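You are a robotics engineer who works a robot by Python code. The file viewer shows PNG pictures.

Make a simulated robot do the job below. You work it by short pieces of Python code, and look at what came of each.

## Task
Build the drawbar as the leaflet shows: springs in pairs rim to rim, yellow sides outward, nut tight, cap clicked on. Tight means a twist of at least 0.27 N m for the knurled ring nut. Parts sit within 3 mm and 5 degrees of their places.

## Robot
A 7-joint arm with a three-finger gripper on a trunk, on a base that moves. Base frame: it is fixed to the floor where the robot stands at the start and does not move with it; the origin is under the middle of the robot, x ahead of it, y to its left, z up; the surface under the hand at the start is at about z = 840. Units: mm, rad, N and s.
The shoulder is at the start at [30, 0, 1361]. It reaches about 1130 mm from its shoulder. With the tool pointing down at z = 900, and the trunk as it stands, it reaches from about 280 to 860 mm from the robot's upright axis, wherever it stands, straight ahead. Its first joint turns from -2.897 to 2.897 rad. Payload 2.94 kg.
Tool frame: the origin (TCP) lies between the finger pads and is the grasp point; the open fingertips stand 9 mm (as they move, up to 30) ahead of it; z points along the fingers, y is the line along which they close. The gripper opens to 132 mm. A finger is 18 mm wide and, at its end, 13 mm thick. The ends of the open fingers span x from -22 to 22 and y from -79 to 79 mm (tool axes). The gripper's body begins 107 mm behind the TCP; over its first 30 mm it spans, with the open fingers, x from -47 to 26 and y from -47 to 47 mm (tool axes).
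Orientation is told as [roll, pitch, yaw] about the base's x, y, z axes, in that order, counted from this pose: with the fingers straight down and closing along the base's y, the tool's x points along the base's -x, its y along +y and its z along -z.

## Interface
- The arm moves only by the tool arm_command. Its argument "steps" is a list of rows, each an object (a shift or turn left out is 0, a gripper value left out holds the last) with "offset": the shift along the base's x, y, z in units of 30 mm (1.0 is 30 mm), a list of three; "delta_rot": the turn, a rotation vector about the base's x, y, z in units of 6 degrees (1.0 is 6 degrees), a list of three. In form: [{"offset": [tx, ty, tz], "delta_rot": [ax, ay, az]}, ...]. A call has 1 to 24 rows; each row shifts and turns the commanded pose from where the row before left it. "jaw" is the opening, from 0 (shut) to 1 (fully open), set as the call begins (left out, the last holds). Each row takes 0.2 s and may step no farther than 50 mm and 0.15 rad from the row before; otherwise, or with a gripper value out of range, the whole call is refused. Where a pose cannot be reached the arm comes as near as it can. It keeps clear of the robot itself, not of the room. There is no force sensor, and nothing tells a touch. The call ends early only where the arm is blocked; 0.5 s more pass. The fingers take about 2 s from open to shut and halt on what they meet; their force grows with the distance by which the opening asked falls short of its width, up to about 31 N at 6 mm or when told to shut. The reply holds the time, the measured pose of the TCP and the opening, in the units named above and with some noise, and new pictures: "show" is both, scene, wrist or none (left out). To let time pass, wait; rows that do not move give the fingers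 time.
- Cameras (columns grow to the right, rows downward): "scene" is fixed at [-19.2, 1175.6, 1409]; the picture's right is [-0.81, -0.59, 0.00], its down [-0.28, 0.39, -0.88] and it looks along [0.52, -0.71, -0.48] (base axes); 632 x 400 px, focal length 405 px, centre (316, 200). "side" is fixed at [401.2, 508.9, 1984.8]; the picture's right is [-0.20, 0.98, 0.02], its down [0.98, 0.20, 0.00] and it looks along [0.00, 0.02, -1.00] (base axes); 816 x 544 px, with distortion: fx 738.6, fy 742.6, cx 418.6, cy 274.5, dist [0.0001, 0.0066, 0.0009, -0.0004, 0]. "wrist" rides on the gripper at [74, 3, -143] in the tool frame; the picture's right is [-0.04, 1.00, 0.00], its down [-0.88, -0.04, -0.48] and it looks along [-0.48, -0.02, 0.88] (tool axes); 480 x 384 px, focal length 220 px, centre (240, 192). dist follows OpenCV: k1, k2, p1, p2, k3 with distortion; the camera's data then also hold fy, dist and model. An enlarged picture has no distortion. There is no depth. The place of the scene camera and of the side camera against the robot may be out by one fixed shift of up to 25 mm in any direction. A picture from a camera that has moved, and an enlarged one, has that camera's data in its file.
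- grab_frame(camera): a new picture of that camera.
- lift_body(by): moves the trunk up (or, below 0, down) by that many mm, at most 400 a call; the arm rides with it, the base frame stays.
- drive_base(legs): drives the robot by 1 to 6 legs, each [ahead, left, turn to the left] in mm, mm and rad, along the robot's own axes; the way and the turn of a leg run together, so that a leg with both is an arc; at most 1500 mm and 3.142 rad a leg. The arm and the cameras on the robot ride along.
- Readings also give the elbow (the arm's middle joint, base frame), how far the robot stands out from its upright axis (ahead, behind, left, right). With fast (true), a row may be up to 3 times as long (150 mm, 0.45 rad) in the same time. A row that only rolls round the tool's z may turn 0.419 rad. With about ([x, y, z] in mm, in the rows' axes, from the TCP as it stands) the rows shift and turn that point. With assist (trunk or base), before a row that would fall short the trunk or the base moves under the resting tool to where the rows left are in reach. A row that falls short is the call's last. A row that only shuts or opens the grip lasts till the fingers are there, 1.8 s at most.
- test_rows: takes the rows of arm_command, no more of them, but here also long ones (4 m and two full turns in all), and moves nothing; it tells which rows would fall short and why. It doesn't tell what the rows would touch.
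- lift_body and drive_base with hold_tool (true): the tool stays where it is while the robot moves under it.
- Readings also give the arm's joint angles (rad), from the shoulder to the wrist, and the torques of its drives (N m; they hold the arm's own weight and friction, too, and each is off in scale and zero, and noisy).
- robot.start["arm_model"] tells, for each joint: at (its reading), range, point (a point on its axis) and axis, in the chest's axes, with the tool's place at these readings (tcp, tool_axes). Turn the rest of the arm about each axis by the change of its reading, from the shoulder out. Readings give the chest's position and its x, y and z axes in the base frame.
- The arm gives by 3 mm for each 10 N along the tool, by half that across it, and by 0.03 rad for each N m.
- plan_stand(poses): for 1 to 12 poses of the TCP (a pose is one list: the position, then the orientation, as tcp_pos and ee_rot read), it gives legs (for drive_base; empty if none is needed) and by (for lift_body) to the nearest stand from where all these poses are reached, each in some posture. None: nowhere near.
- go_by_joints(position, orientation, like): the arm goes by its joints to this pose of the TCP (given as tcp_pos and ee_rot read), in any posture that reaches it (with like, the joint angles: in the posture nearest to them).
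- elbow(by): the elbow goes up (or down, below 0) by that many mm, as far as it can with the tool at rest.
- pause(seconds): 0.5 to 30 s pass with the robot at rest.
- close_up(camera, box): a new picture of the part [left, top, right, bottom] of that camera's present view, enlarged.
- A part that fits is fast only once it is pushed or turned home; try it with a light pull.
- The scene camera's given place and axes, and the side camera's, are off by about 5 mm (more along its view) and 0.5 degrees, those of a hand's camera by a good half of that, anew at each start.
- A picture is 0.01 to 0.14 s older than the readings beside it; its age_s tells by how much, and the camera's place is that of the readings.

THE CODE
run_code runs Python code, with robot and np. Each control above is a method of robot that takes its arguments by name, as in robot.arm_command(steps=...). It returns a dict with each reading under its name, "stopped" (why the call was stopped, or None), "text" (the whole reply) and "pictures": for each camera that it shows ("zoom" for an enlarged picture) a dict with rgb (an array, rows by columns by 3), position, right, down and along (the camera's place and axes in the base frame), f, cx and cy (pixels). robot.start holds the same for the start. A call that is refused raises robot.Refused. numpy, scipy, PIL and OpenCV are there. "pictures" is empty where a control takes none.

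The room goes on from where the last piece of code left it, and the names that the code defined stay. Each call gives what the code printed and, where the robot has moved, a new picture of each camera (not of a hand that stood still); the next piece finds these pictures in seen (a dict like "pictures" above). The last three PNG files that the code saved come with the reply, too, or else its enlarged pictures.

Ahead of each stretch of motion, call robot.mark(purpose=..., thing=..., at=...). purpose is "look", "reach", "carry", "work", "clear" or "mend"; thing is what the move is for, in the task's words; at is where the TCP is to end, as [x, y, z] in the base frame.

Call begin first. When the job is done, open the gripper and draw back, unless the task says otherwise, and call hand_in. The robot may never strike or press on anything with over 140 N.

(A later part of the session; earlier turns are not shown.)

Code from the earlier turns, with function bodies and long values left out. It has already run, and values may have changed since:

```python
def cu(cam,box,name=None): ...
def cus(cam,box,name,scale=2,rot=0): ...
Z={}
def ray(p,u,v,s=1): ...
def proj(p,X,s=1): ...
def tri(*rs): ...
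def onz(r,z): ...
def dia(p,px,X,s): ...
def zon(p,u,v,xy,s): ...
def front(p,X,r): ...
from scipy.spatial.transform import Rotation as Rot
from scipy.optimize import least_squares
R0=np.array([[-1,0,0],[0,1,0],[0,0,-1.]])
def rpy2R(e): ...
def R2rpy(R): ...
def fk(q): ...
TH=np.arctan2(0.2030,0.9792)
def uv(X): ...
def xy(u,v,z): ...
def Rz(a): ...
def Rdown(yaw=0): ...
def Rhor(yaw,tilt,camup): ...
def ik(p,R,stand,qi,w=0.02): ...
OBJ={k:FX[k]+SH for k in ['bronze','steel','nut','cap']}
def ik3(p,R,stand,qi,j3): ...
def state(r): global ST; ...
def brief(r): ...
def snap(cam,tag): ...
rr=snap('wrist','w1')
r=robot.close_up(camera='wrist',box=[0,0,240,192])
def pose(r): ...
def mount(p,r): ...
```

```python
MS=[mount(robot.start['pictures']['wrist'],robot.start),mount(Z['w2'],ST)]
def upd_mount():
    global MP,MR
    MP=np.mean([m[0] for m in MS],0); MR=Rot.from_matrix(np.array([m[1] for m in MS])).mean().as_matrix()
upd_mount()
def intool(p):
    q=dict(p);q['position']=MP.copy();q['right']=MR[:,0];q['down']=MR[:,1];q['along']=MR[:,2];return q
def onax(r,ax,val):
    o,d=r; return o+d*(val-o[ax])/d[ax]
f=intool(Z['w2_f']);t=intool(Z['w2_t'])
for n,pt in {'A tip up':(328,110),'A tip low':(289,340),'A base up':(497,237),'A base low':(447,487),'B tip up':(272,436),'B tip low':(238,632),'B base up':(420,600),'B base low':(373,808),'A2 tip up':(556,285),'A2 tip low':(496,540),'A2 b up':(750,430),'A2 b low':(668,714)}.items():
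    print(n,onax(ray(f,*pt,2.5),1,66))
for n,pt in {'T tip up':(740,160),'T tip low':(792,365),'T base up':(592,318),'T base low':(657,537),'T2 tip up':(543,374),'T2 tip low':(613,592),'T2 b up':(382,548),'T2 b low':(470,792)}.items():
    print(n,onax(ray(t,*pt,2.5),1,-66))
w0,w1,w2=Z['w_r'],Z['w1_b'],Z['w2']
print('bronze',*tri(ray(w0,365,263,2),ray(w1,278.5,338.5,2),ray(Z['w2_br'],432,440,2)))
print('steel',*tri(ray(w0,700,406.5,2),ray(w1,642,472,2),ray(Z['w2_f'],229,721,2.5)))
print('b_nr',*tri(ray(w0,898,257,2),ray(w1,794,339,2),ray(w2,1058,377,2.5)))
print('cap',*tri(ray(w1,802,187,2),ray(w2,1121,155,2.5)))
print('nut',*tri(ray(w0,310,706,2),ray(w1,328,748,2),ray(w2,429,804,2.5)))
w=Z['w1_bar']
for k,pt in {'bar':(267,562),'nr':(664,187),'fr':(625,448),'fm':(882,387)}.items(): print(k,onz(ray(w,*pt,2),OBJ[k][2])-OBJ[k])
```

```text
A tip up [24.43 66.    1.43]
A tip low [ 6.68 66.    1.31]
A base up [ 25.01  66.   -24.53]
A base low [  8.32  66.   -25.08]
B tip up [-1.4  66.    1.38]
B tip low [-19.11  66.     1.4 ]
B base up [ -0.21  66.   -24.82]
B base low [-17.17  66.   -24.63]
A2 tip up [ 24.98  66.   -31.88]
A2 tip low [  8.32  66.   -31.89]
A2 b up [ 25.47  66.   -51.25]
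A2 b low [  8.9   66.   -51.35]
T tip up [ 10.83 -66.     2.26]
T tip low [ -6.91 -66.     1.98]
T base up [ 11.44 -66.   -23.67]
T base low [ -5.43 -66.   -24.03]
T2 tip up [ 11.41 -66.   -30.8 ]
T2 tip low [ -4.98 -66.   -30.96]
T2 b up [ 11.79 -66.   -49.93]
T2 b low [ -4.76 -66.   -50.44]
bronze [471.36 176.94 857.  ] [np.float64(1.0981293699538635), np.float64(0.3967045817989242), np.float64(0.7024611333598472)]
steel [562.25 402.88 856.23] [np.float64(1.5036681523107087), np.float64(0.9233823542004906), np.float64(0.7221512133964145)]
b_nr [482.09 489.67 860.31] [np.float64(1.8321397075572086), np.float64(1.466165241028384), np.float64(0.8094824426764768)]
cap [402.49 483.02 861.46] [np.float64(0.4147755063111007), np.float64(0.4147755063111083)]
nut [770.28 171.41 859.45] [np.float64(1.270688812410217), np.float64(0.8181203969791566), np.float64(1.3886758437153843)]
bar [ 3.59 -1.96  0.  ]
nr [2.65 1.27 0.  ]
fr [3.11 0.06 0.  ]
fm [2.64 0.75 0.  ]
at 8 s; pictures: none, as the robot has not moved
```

```python
from scipy.spatial.transform import Slerp
from scipy.interpolate import PchipInterpolator
def toolpose(p):
    Rc=np.stack([p['right'],p['down'],p['along']],1); U,_,Vt=np.linalg.svd(Rc);Rc=U@Vt
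    R=Rc@MR.T; return np.array(p['position'])-R@MP,R
def here():
    p=robot.grab_frame(camera='wrist')['pictures']['wrist']; return toolpose(p)
def make_rows(p0,R0_,wps,vmax=42,wmax=0.13,blend=25,nmin=1,ease=True):
    # wps: list of (p,R); polyline with rounded corners, eased speed
    Ps=[p0]+[np.array(w[0],float) for w in wps]; Rs=[R0_]+[w[1] for w in wps]
    seg=[max(np.linalg.norm(Ps[i+1]-Ps[i])/vmax,np.linalg.norm(Rot.from_matrix(Rs[i+1]@Rs[i].T).as_rotvec())/wmax,1e-3) for i in range(len(wps))]
    S=np.r_[0,np.cumsum(seg)];T=S[-1]
    sl=Slerp(S,Rot.from_matrix(np.array(Rs)));Ps=np.array(Ps)
    def pos(s): return np.array([np.interp(s,S,Ps[:,k]) for k in range(3)])
    if ease:
        n=max(int(np.ceil(T+1.2)),nmin); wv=np.ones(n)
        if n>=3: wv[0]=0.5;wv[-1]=0.3
        if n>=5: wv[-2]=0.7
        while wv.sum()<T: wv=np.insert(wv,1,1)
    else: wv=np.ones(max(int(np.ceil(T)),nmin))
    ss=np.cumsum(wv)/wv.sum()*T
    rows=[];pp,Rp=p0,R0_
    for s in ss:
        s=min(s,T);h=min(blend/vmax,s,T-s)
        p=np.mean([pos(s+a*h) for a in np.linspace(-1,1,9)],0);R=sl([s])[0].as_matrix()
        rows.append({'offset':((p-pp)/30).tolist(),'delta_rot':(Rot.from_matrix(R@Rp.T).as_rotvec()/np.radians(6)).tolist()});pp,Rp=p,R
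    return rows
def run(rows,jaw=None,**k):
    for i in range(0,len(rows),24):
        a=dict(steps=rows[i:i+24],**k)
        if jaw is not None and i==0: a['jaw']=float(jaw)/132
        r=state(robot.arm_command(**a))
        if r['stopped']: break
    return r
def go(wps,jaw=None,show=True,**k):
    p,R=here(); r=run(make_rows(p,R,wps,**k),jaw)
    p,R=here()
    MS.append(mount(robot.grab_frame(camera='wrist')['pictures']['wrist'],r))
    if show:
        brief(r);print('  err',p-wps[-1][0],np.degrees(Rot.from_matrix(R@wps[-1][1].T).as_rotvec()))
    return r
def Ry(a): return Rz(a)@R0
robot.mark(purpose='reach',thing='bronze ring',at=[470,177,870])
go([([470,177,905],Ry(-0.2))],jaw=80)
Z['w3']=cus('wrist',[160,120,320,248],'a.png',2.5)
Z['sc_3']=cus('scene',[335,125,425,200],'b.png',2)
```

```text
t 9.9 tcp [468.5, 176.0, 907.7] uv [494.47  77.23 907.7 ] rot [-0.002, 0.002, -0.198] w 79.8 stopped None
  q [0.23, -0.012, 0.682, 1.609, -0.003, 0.859, -0.026] tau [-1.51, -20.46, -21.5, -6.29, 0.09, -0.17, 0.19]
  err [-0.92  0.84  1.29] [-0.08  0.1   0.09]
at 10 s; pictures: scene, wrist, side, a.png, b.png
```

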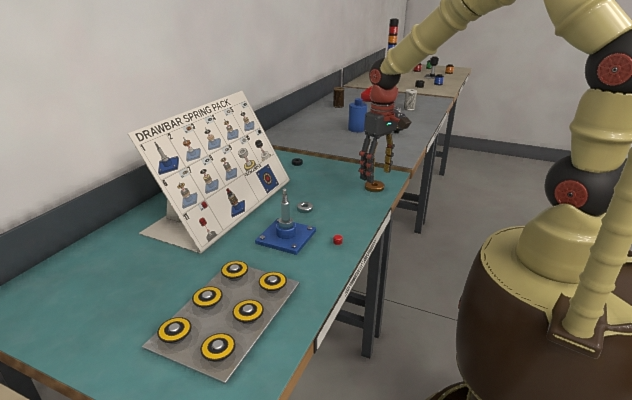

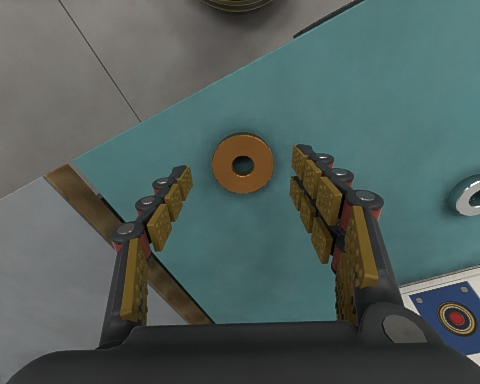

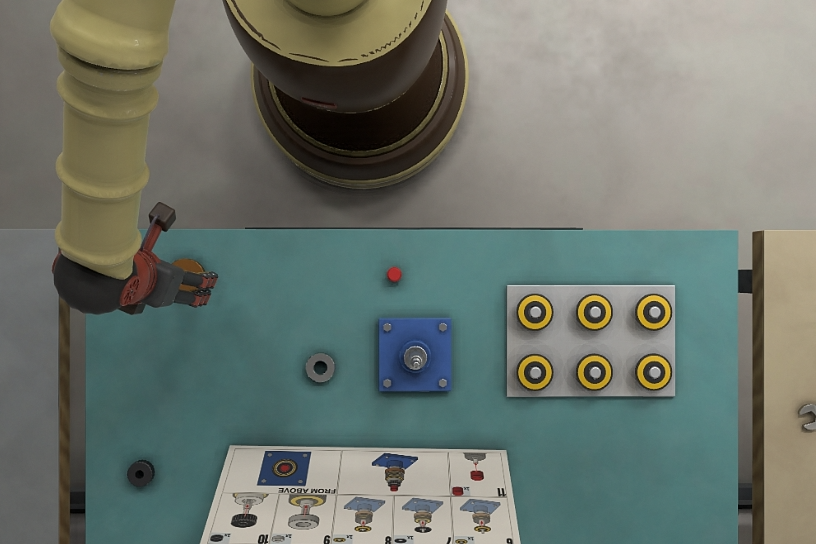

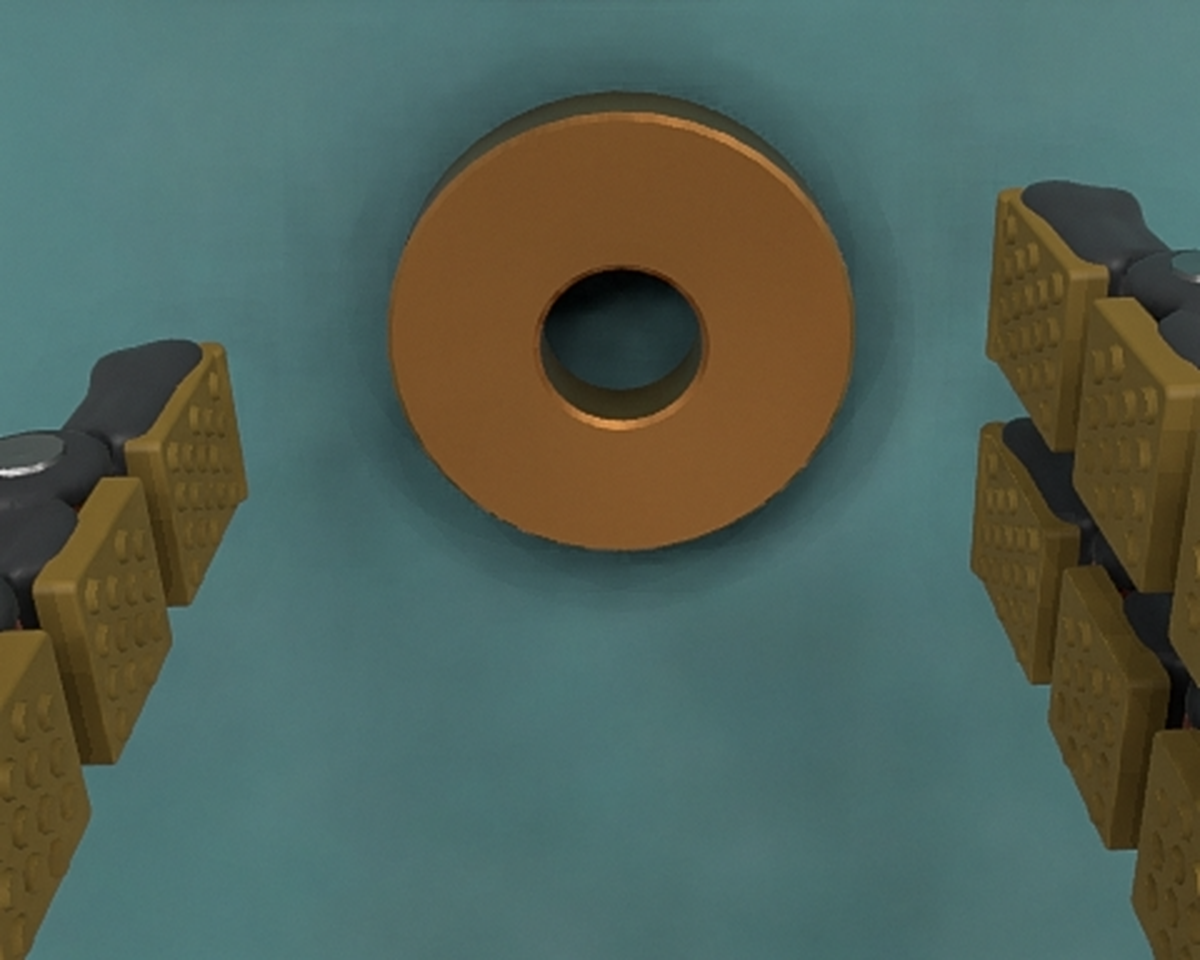

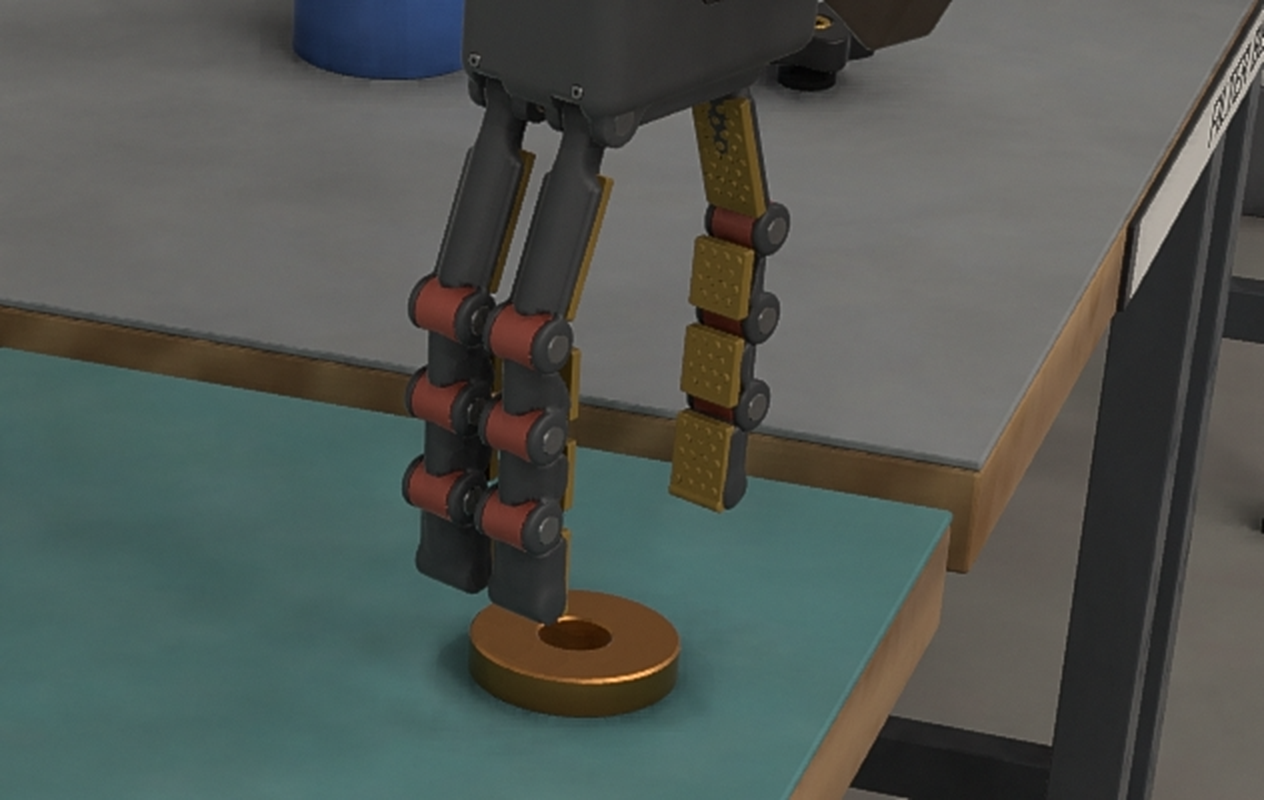

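```python
Z['w0']=Z['w_r']
OBS=[]
def ob(view,s,**pts):
    for k,uvp in pts.items(): OBS.append((view,k,uvp[0],uvp[1],s))
ob('w0',2,bronze=(365,263),steel=(700,406.5),nut=(310,706),b_nr=(898,257),b_fr=(868,404))
ob('w1_b',2,bronze=(278.5,338.5),steel=(642,472),nut=(328,748),cap=(802,187),b_nr=(794,339),b_fr=(803,471),b_nl=(938,302))
ob('w1_bar',2,bar=(267,562),nr=(664,187),fr=(625,448),fm=(882,387),b_nl=(236,354),b_fr=(25,617),c_nr=(510,97),c_fr=(468,558))
ob('w2',2.5,cap=(1121,155),nut=(429,804)); ob('w2_br',2,bronze=(432,440)); ob('w2_f',2.5,steel=(229,721),b_nr=(1156,107))
ob('w3',2.5,bronze=(622,346))
ob('sd_r',1.5,bronze=(350,107),steel=(791.5,399.5),nut=(202,745),cap=(1034,96))
ob('sc_r',2,bronze=(929,275),steel=(371,445),nut=(309,81),cap=(636,697))
ob('sd_bar',1.5,bar=(598,525),b_nl=(814,222),b_nr=(360,222),b_fl=(814,677),b_fr=(360,677))
ob('sc_bar',2,bar=(553,93),b_nl=(647,655),b_nr=(801,475),b_fl=(330,571))
ob('sd_tray',1.5,nr=(254,233),nm=(629,233),nl=(1004,233),fr=(254,610),fm=(629,609),fl=(1004,608),c_nr=(75,68),c_nl=(1129,68),c_fl=(1129,756),c_fr=(75,759))
ob('sc_tray',2,nr=(943,172),nm=(797,345),nl=(618,558),fr=(717,101),fm=(555,262),fl=(359,456),c_nr=(1102,190),c_nl=(664,783),c_fl=(171,573))
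# finger observations: (view, name, u,v,s, width, view that gives the tool pose)
FOB=[]
def fob(view,s,w,wv,**pts):
    for k,uvp in pts.items(): FOB.append((view,k,uvp[0],uvp[1],s,w,wv))
fob('w2_f',2.5,132,'w2',Au=(328,110),Al=(289,340),Bu=(272,436),Bl=(238,632)); fob('w2_t',2.5,132,'w2',Tu=(740,160),Tl=(792,365))
fob('sc_g',2,132,'w2',Tu=(698,589),Tl=(655,579))
fob('w3',2.5,80,'w3',Au=(998,193),Al=(987,356),Bu=(982,427),Bl=(971,570),Tu=(225,346),Tl=(248,497))
fob('sc_3',2,80,'w3',Tu=(721,512),Tl=(670,493))
def camtype(p):
    if np.allclose(p['position'],[-19.2,1175.6,1409]): return 'scene'
    if np.allclose(p['position'],[401.2,508.9,1984.8]): return 'side'
    return 'wrist'
def corr(p,d):
    Rc=np.stack([p['right'],p['down'],p['along']],1);q=dict(p)
    q['position']=p['position']+Rc@d[:3];R=Rc@Rot.from_rotvec(d[3:6]/1000).as_matrix()
    q['right'],q['down'],q['along']=R.T;return q
def key(p): return tuple(np.round(p['position'],1))
FX_={'Au':(22,-1,1),'Al':(4,1,1),'Bu':(-4,-1,1),'Bl':(-22,1,1),'Tu':(9,-1,-1),'Tl':(-9,1,-1)}
def BA(verbose=True):
    global CAL,PTS,TIP,VN
    names=sorted({o[1] for o in OBS}); ws=sorted({o[5] for o in FOB})
    keys=sorted({key(Z[o[0]]) for o in OBS if camtype(Z[o[0]])=='wrist'}|{key(Z[o[6]]) for o in FOB})
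    x0=[np.zeros(18),np.zeros(2),np.array([9 if w>130 else 25 for w in ws],float),np.zeros(6*len(keys))]
    for n in names:
        rs=[ray(Z[o[0]],*o[2:5]) for o in OBS if o[1]==n]; x0.append(tri(*rs)[0])
    x0=np.concatenate(x0)
    def un(x):
        C={'wrist':x[0:6],'scene':x[6:12],'side':x[12:18]};e,g=x[18:20];i=20
        T=dict(zip(ws,x[i:i+len(ws)]));i+=len(ws)
        V={k:x[i+6*j:i+6*j+6] for j,k in enumerate(keys)};i+=6*len(keys)
        return C,e,g,T,V,{n:x[i+3*j:i+3*j+3] for j,n in enumerate(names)}
    def f(x,det=False):
        C,e,g,T,V,X=un(x);res=[];cache={}
        def cam(v):
            if v not in cache:
                p=Z[v];c=camtype(p)
                cache[v]=corr(corr(p,V[key(p)]),C[c]) if c=='wrist' else corr(p,C[c])
            return cache[v]
        for v,n,u,w_,s in OBS:
            d=(proj(cam(v),X[n],s)-[u,w_]);res+=list(d/(0.5*s))
            if det and np.abs(d).max()>1.2*s: print('  ',v,n,d)
        for v,n,u,w_,s,w,wv in FOB:
            a,b,c=FX_[n];t,R=toolpose(corr(Z[wv],V[key(Z[wv])]))
            d=proj(cam(v),t+R@[a+b*e,c*(w/2+g),T[w]],s)-[u,w_];res+=list(d/(1.2*s))
            if det and np.abs(d).max()>1.2*s: print('  ',v,n,d)
        res+=list(C['wrist']/[3,3,5,5,5,5])+list(C['scene']/[15,15,15,9,9,9])+list(C['side']/[15,15,15,9,9,9])+[e/0.3,g/0.5,(T[132]-8.7)/0.7]
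        for k in keys: res+=list(V[k]/[.4,.4,.4,1,1,1])
        return np.array(res)
    s=least_squares(f,x0);f(s.x,verbose)
    CAL,e,g,TIP,VN,PTS=un(s.x);cov=np.linalg.inv(s.jac.T@s.jac);sd_=un(np.sqrt(np.diag(cov)))
    if verbose:
        print('rms',np.sqrt(np.mean(s.fun**2)),'e,g',e,g,'tip',TIP)
        for k in CAL: print(k,CAL[k],sd_[0][k])
        for n in names: print(n,PTS[n],sd_[5][n],uv(PTS[n]))
        print([VN[k] for k in keys])
def C(p): return corr(p,CAL[camtype(p)])
print(np.array([m[0] for m in MS]));upd_mount()
BA()
```

```text
[[  73.59    2.56 -142.76]
 [  74.57    2.46 -143.26]
 [  73.95    4.42 -141.56]]
   sc_g Tu [-4.29  1.53]
   sc_3 Tu [-3.32 -1.35]
rms 0.5350433446136809 e,g 0.07110965851082746 0.2029110288682599 tip {80: np.float64(26.019982617462606), 132: np.float64(8.493919653827652)}
wrist [-1.32 -1.16  6.22 -1.22  3.13  2.29] [0.33 0.44 0.81 1.72 1.68 1.11]
scene [ 7.24 10.17 18.75  1.64  3.28 -0.35] [2.22 2.61 2.61 2.19 1.91 2.19]
side [-16.34   3.42  14.2    8.26   6.92  -0.25] [2.24 2.85 2.05 2.61 2.03 1.53]
b_fl [550.25 588.98 855.61] [0.76 0.83 1.29] [658.35 465.02 855.61]
b_fr [567.   506.92 855.51] [0.69 0.69 1.35] [658.1  381.27 855.51]
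b_nl [467.98 572.08 855.92] [0.68 0.78 1.25] [574.36 465.17 855.92]
b_nr [484.88 489.93 855.68] [0.6  0.64 1.12] [574.24 381.3  855.68]
bar [518.03 538.94 971.14] [0.68 0.72 1.12] [616.65 422.56 971.14]
bronze [473.81 177.5  851.41] [0.47 0.39 0.96] [499.97  77.62 851.41]
c_fl [499.49 943.1  846.63] [1.17 1.65 1.77] [680.54 822.07 846.63]
c_fr [551.5  689.81 847.53] [0.88 1.06 1.63] [680.05 563.49 847.53]
c_nl [334.75 908.97 847.46] [1.11 1.6  1.72] [512.29 822.09 847.46]
c_nr [387.23 656.18 845.93] [0.77 0.98 1.41] [512.37 563.91 845.93]
cap [405.12 484.04 855.51] [0.6  0.66 1.16] [494.94 391.73 855.51]
fl [468.96 896.59 871.72] [1.09 1.54 1.68] [641.2  782.72 871.72]
fm [487.18 808.49 871.05] [0.97 1.32 1.51] [641.16 692.76 871.05]
fr [505.38 720.51 870.86] [0.87 1.1  1.43] [641.12 602.92 870.86]
nl [381.17 878.52 871.71] [1.05 1.51 1.65] [551.57 782.85 871.71]
nm [399.34 790.36 871.16] [0.93 1.29 1.55] [551.47 692.84 871.16]
nr [417.45 702.6  870.52] [0.81 1.07 1.42] [551.39 603.23 870.52]
nut [773.45 171.57 852.95] [0.83 0.7  1.26] [792.18  10.99 852.95]
steel [565.02 403.19 851.22] [0.62 0.53 1.08] [635.1  280.1  851.22]
[array([-0.3 ,  0.01,  0.02, -0.11, -0.35,  0.12]), array([0.29, 0.05, 0.01, 0.01, 0.4 , 1.38]), array([-0.01, -0.24, -0.03,  0.74, -0.19, -1.74]), array([ 0.04,  0.24,  0.  , -0.75,  0.23,  0.7 ])]
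at 10 s; pictures: none, as the robot has not moved
```

```python
def ztip(w): return 29.5-62+np.sqrt(62**2-(w/2-19.45)**2)
def grip(w,n=1):
    r=state(robot.arm_command(steps=[{'offset':[0,0,0]}]*n,jaw=w/132));brief(r);return r
robot.mark(purpose='reach',thing='bronze ring',at=[473.8,177.5,871.5])
go([([473.8,177.5,871.5],Ry(-0.2))],vmax=20)
grip(50)
print(here()[0])
Z['w4']=cus('wrist',[160,120,320,248],'a.png',2.5)
Z['sc_4']=cus('scene',[335,135,425,210],'b.png',2)
```

```text
t 10.8 tcp [474.2, 176.3, 872.7] uv [500.12  76.37 872.7 ] rot [0.005, -0.002, -0.206] w 79.8 stopped None
  q [0.234, 0.031, 0.714, 1.6, 0.005, 0.789, -0.026] tau [-1.28, -20.46, -21.74, -5.45, 0.16, -0.3, 0.14]
  err [-0.25 -1.35  0.07] [ 0.25 -0.13 -0.38]
t 12.4 tcp [475.3, 175.3, 871.8] uv [500.99  75.17 871.8 ] rot [0.005, 0.0, -0.206] w 57.4 stopped None
  q [0.234, 0.035, 0.714, 1.597, 0.005, 0.792, -0.026] tau [-1.71, -21.14, -21.51, -5.68, 0.26, -0.31, 0.15]
[473.48 175.75 871.06]
at 12 s; pictures: scene, wrist, side, a.png, b.png
```

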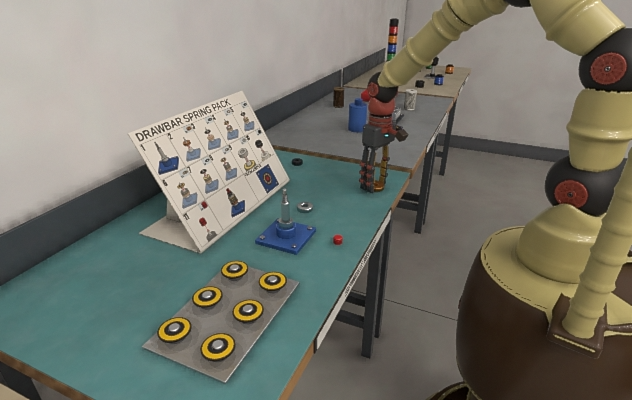

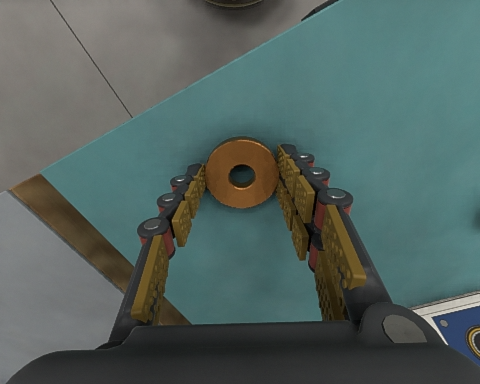

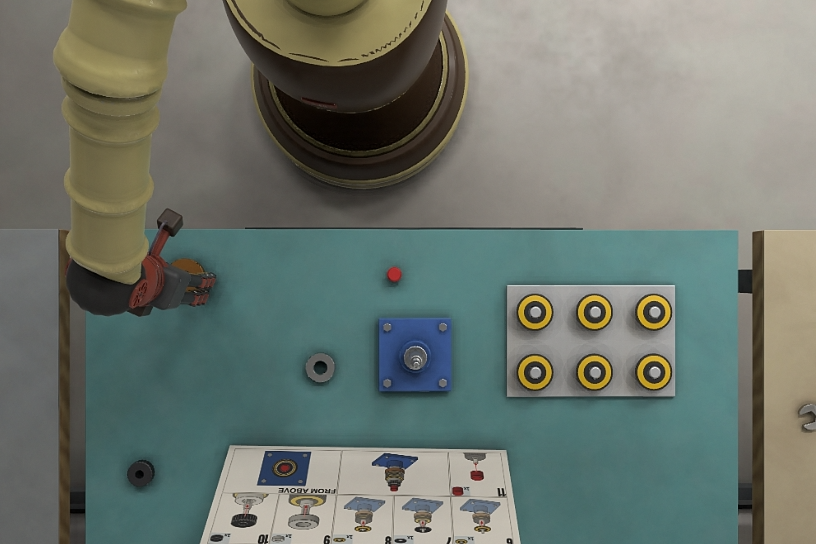

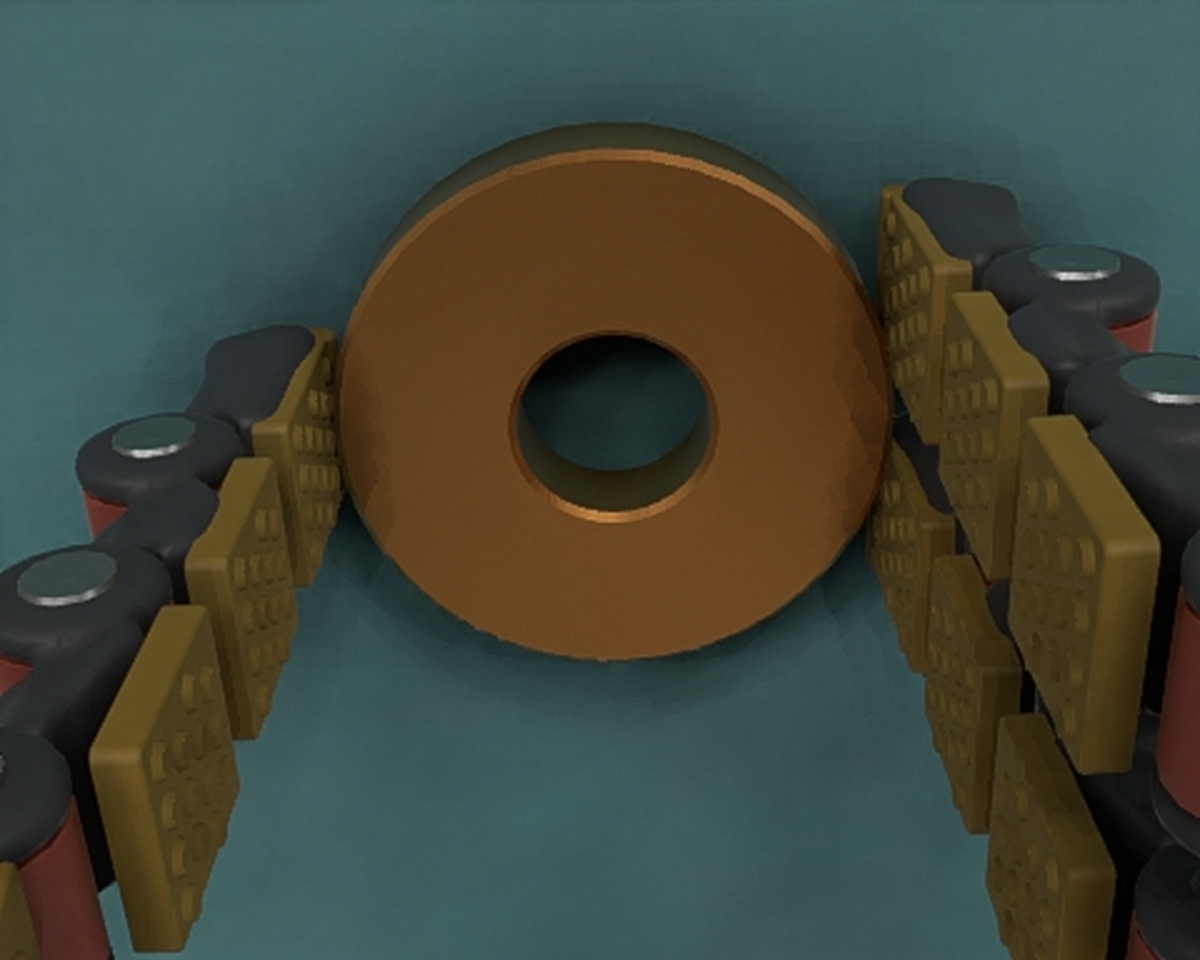

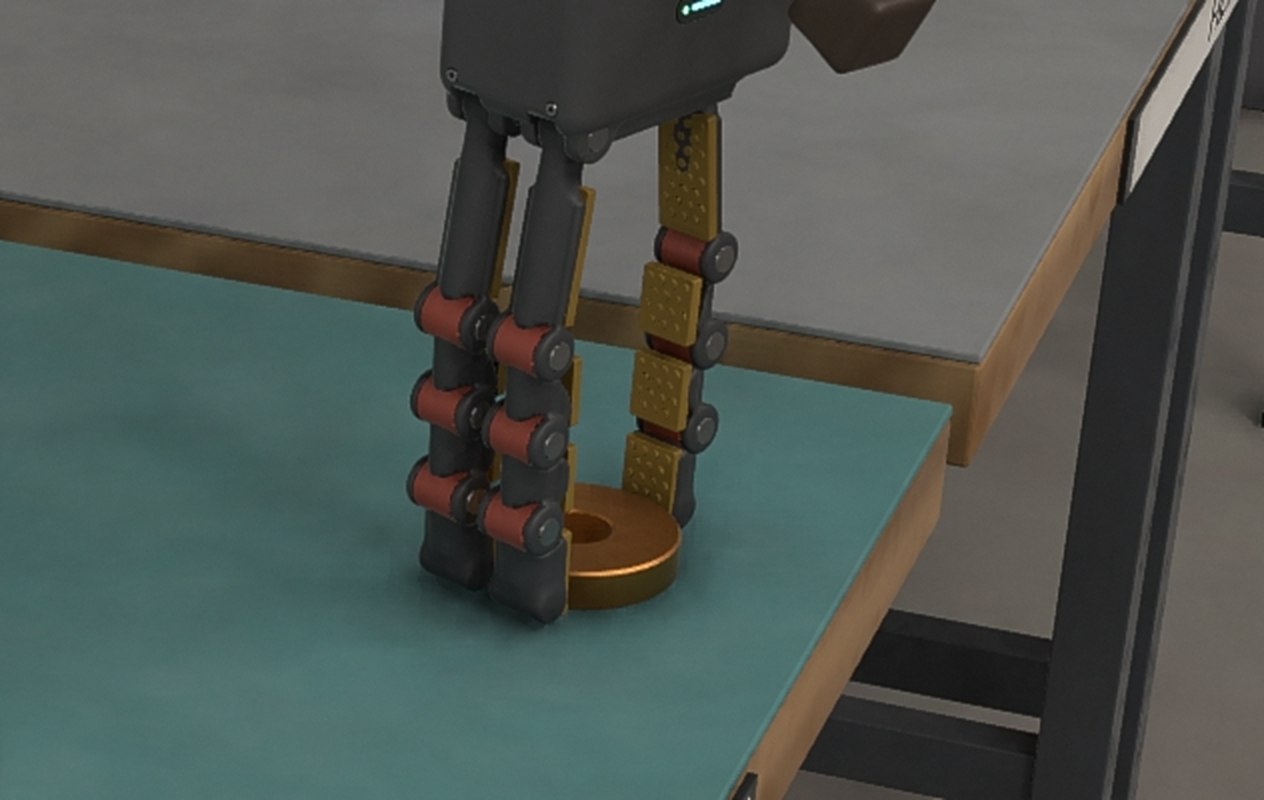

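```python
ob('w4',2.5,bronze_g=(613,425)); OBS.pop()
BAR=np.array([517.7,539.2,971.1])
robot.mark(purpose='carry',thing='bronze ring',at=[517.7,539.2,921])
go([([474,180,930],Ry(-0.2)),([505,440,1020],Ry(0.15)),([517.7,539.2,1020],Ry(TH)),([517.7,539.2,1008],Ry(TH))],blend=30)
Z['w5']=cus('wrist',[160,90,320,218],'a.png',2.5)
Z['sc_5']=cus('scene',[240,150,345,255],'b.png',2)
```

```text
t 16.2 tcp [519.4, 540.0, 1007.5] uv [ 618.2   423.32 1007.5 ] rot [-0.003, -0.003, 0.208] w 57.4 stopped None
  q [-0.419, 0.159, 0.499, 1.346, -0.005, 1.131, 0.22] tau [-2.18, -27.29, -24.5, -8.28, 0.13, -0.21, 0.17]
  err [ 1.78  0.21 -0.46] [-0.11 -0.15  0.1 ]
at 16 s; pictures: scene, wrist, side, a.png, b.png
```

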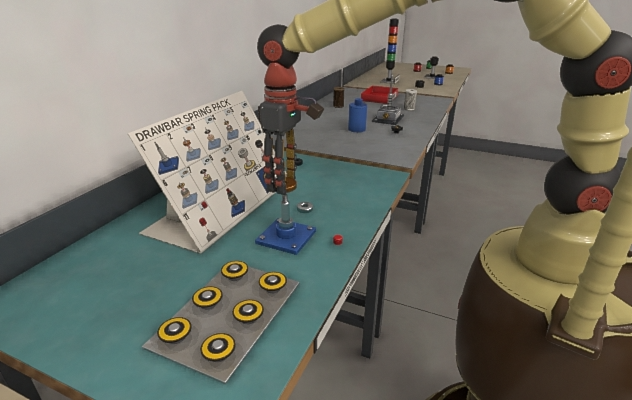

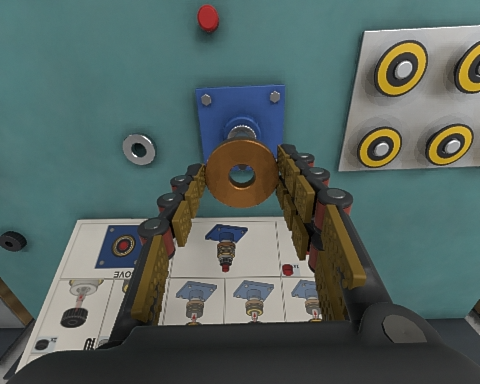

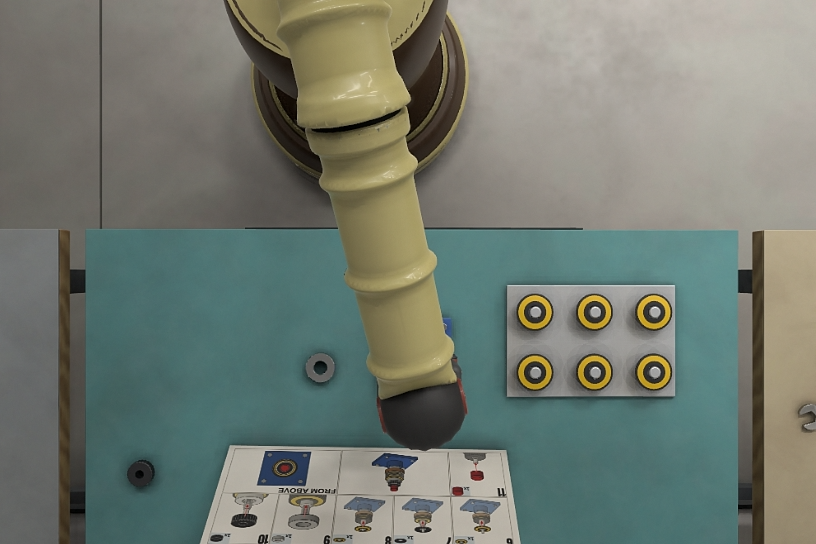

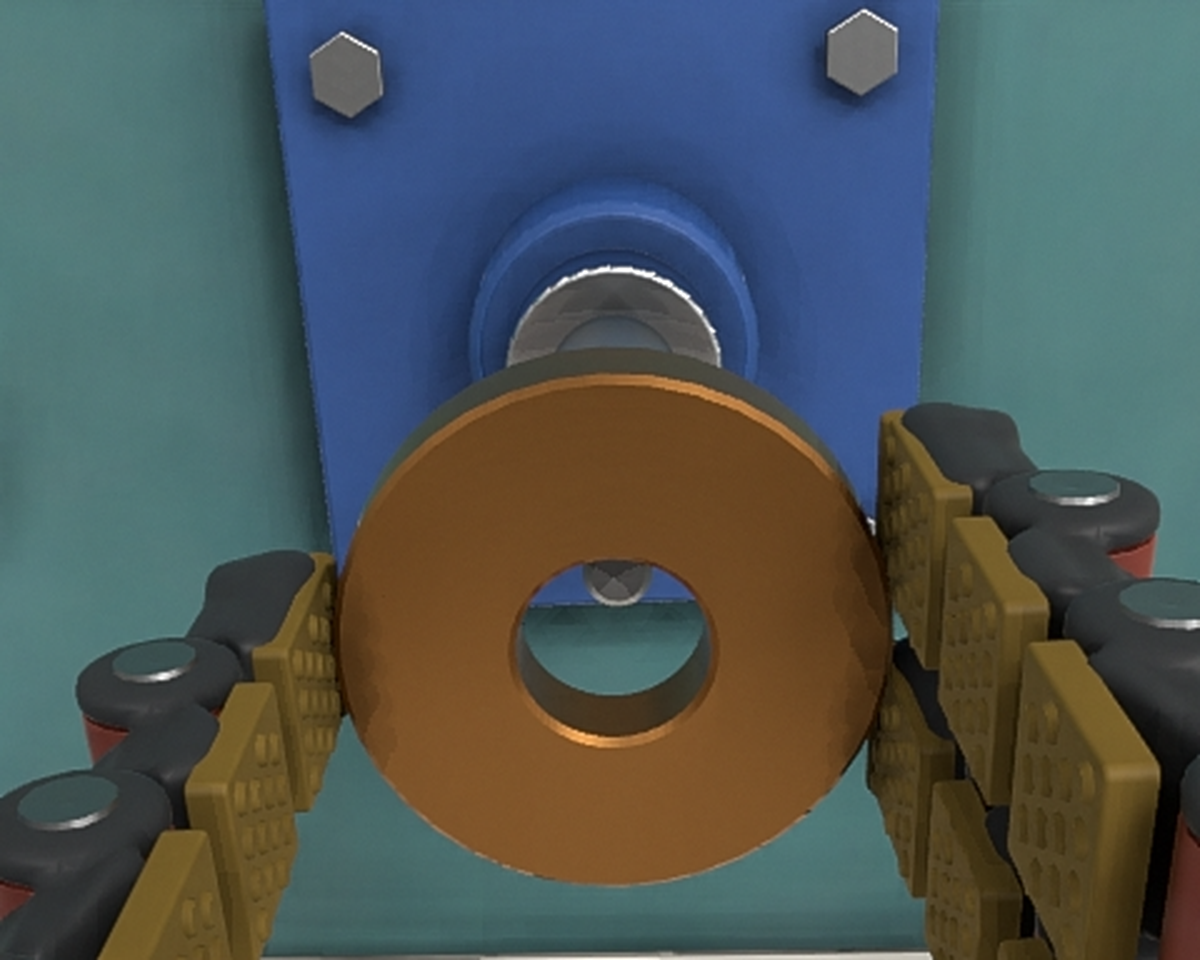

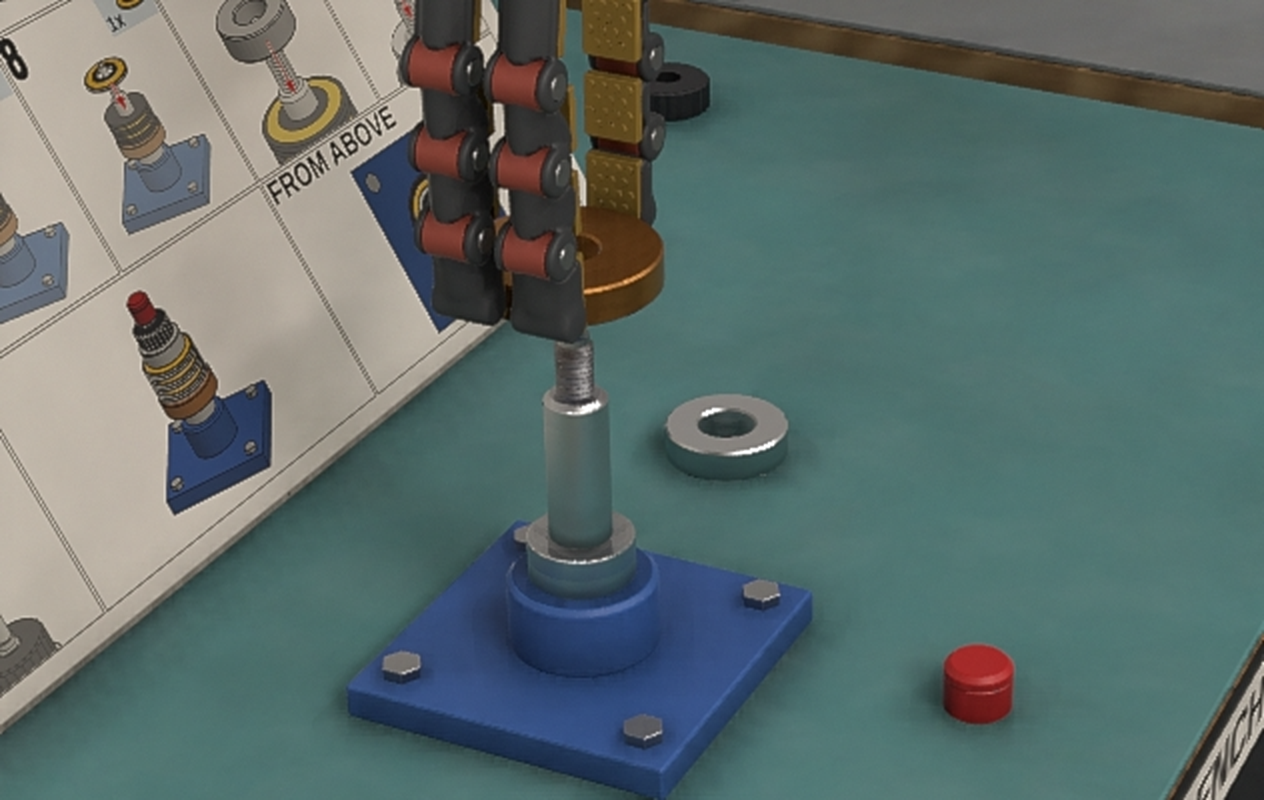

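```python
Z['w5_tray']=cus('wrist',[320,20,480,180],'a.png',2.5)
Z['w5_c']=cus('wrist',[100,0,300,170],'b.png',2.5)
Z['w5_l']=cus('wrist',[0,200,200,384],'c.png',2.5)
```

```text
at 16 s; pictures: a.png, b.png, c.png
```

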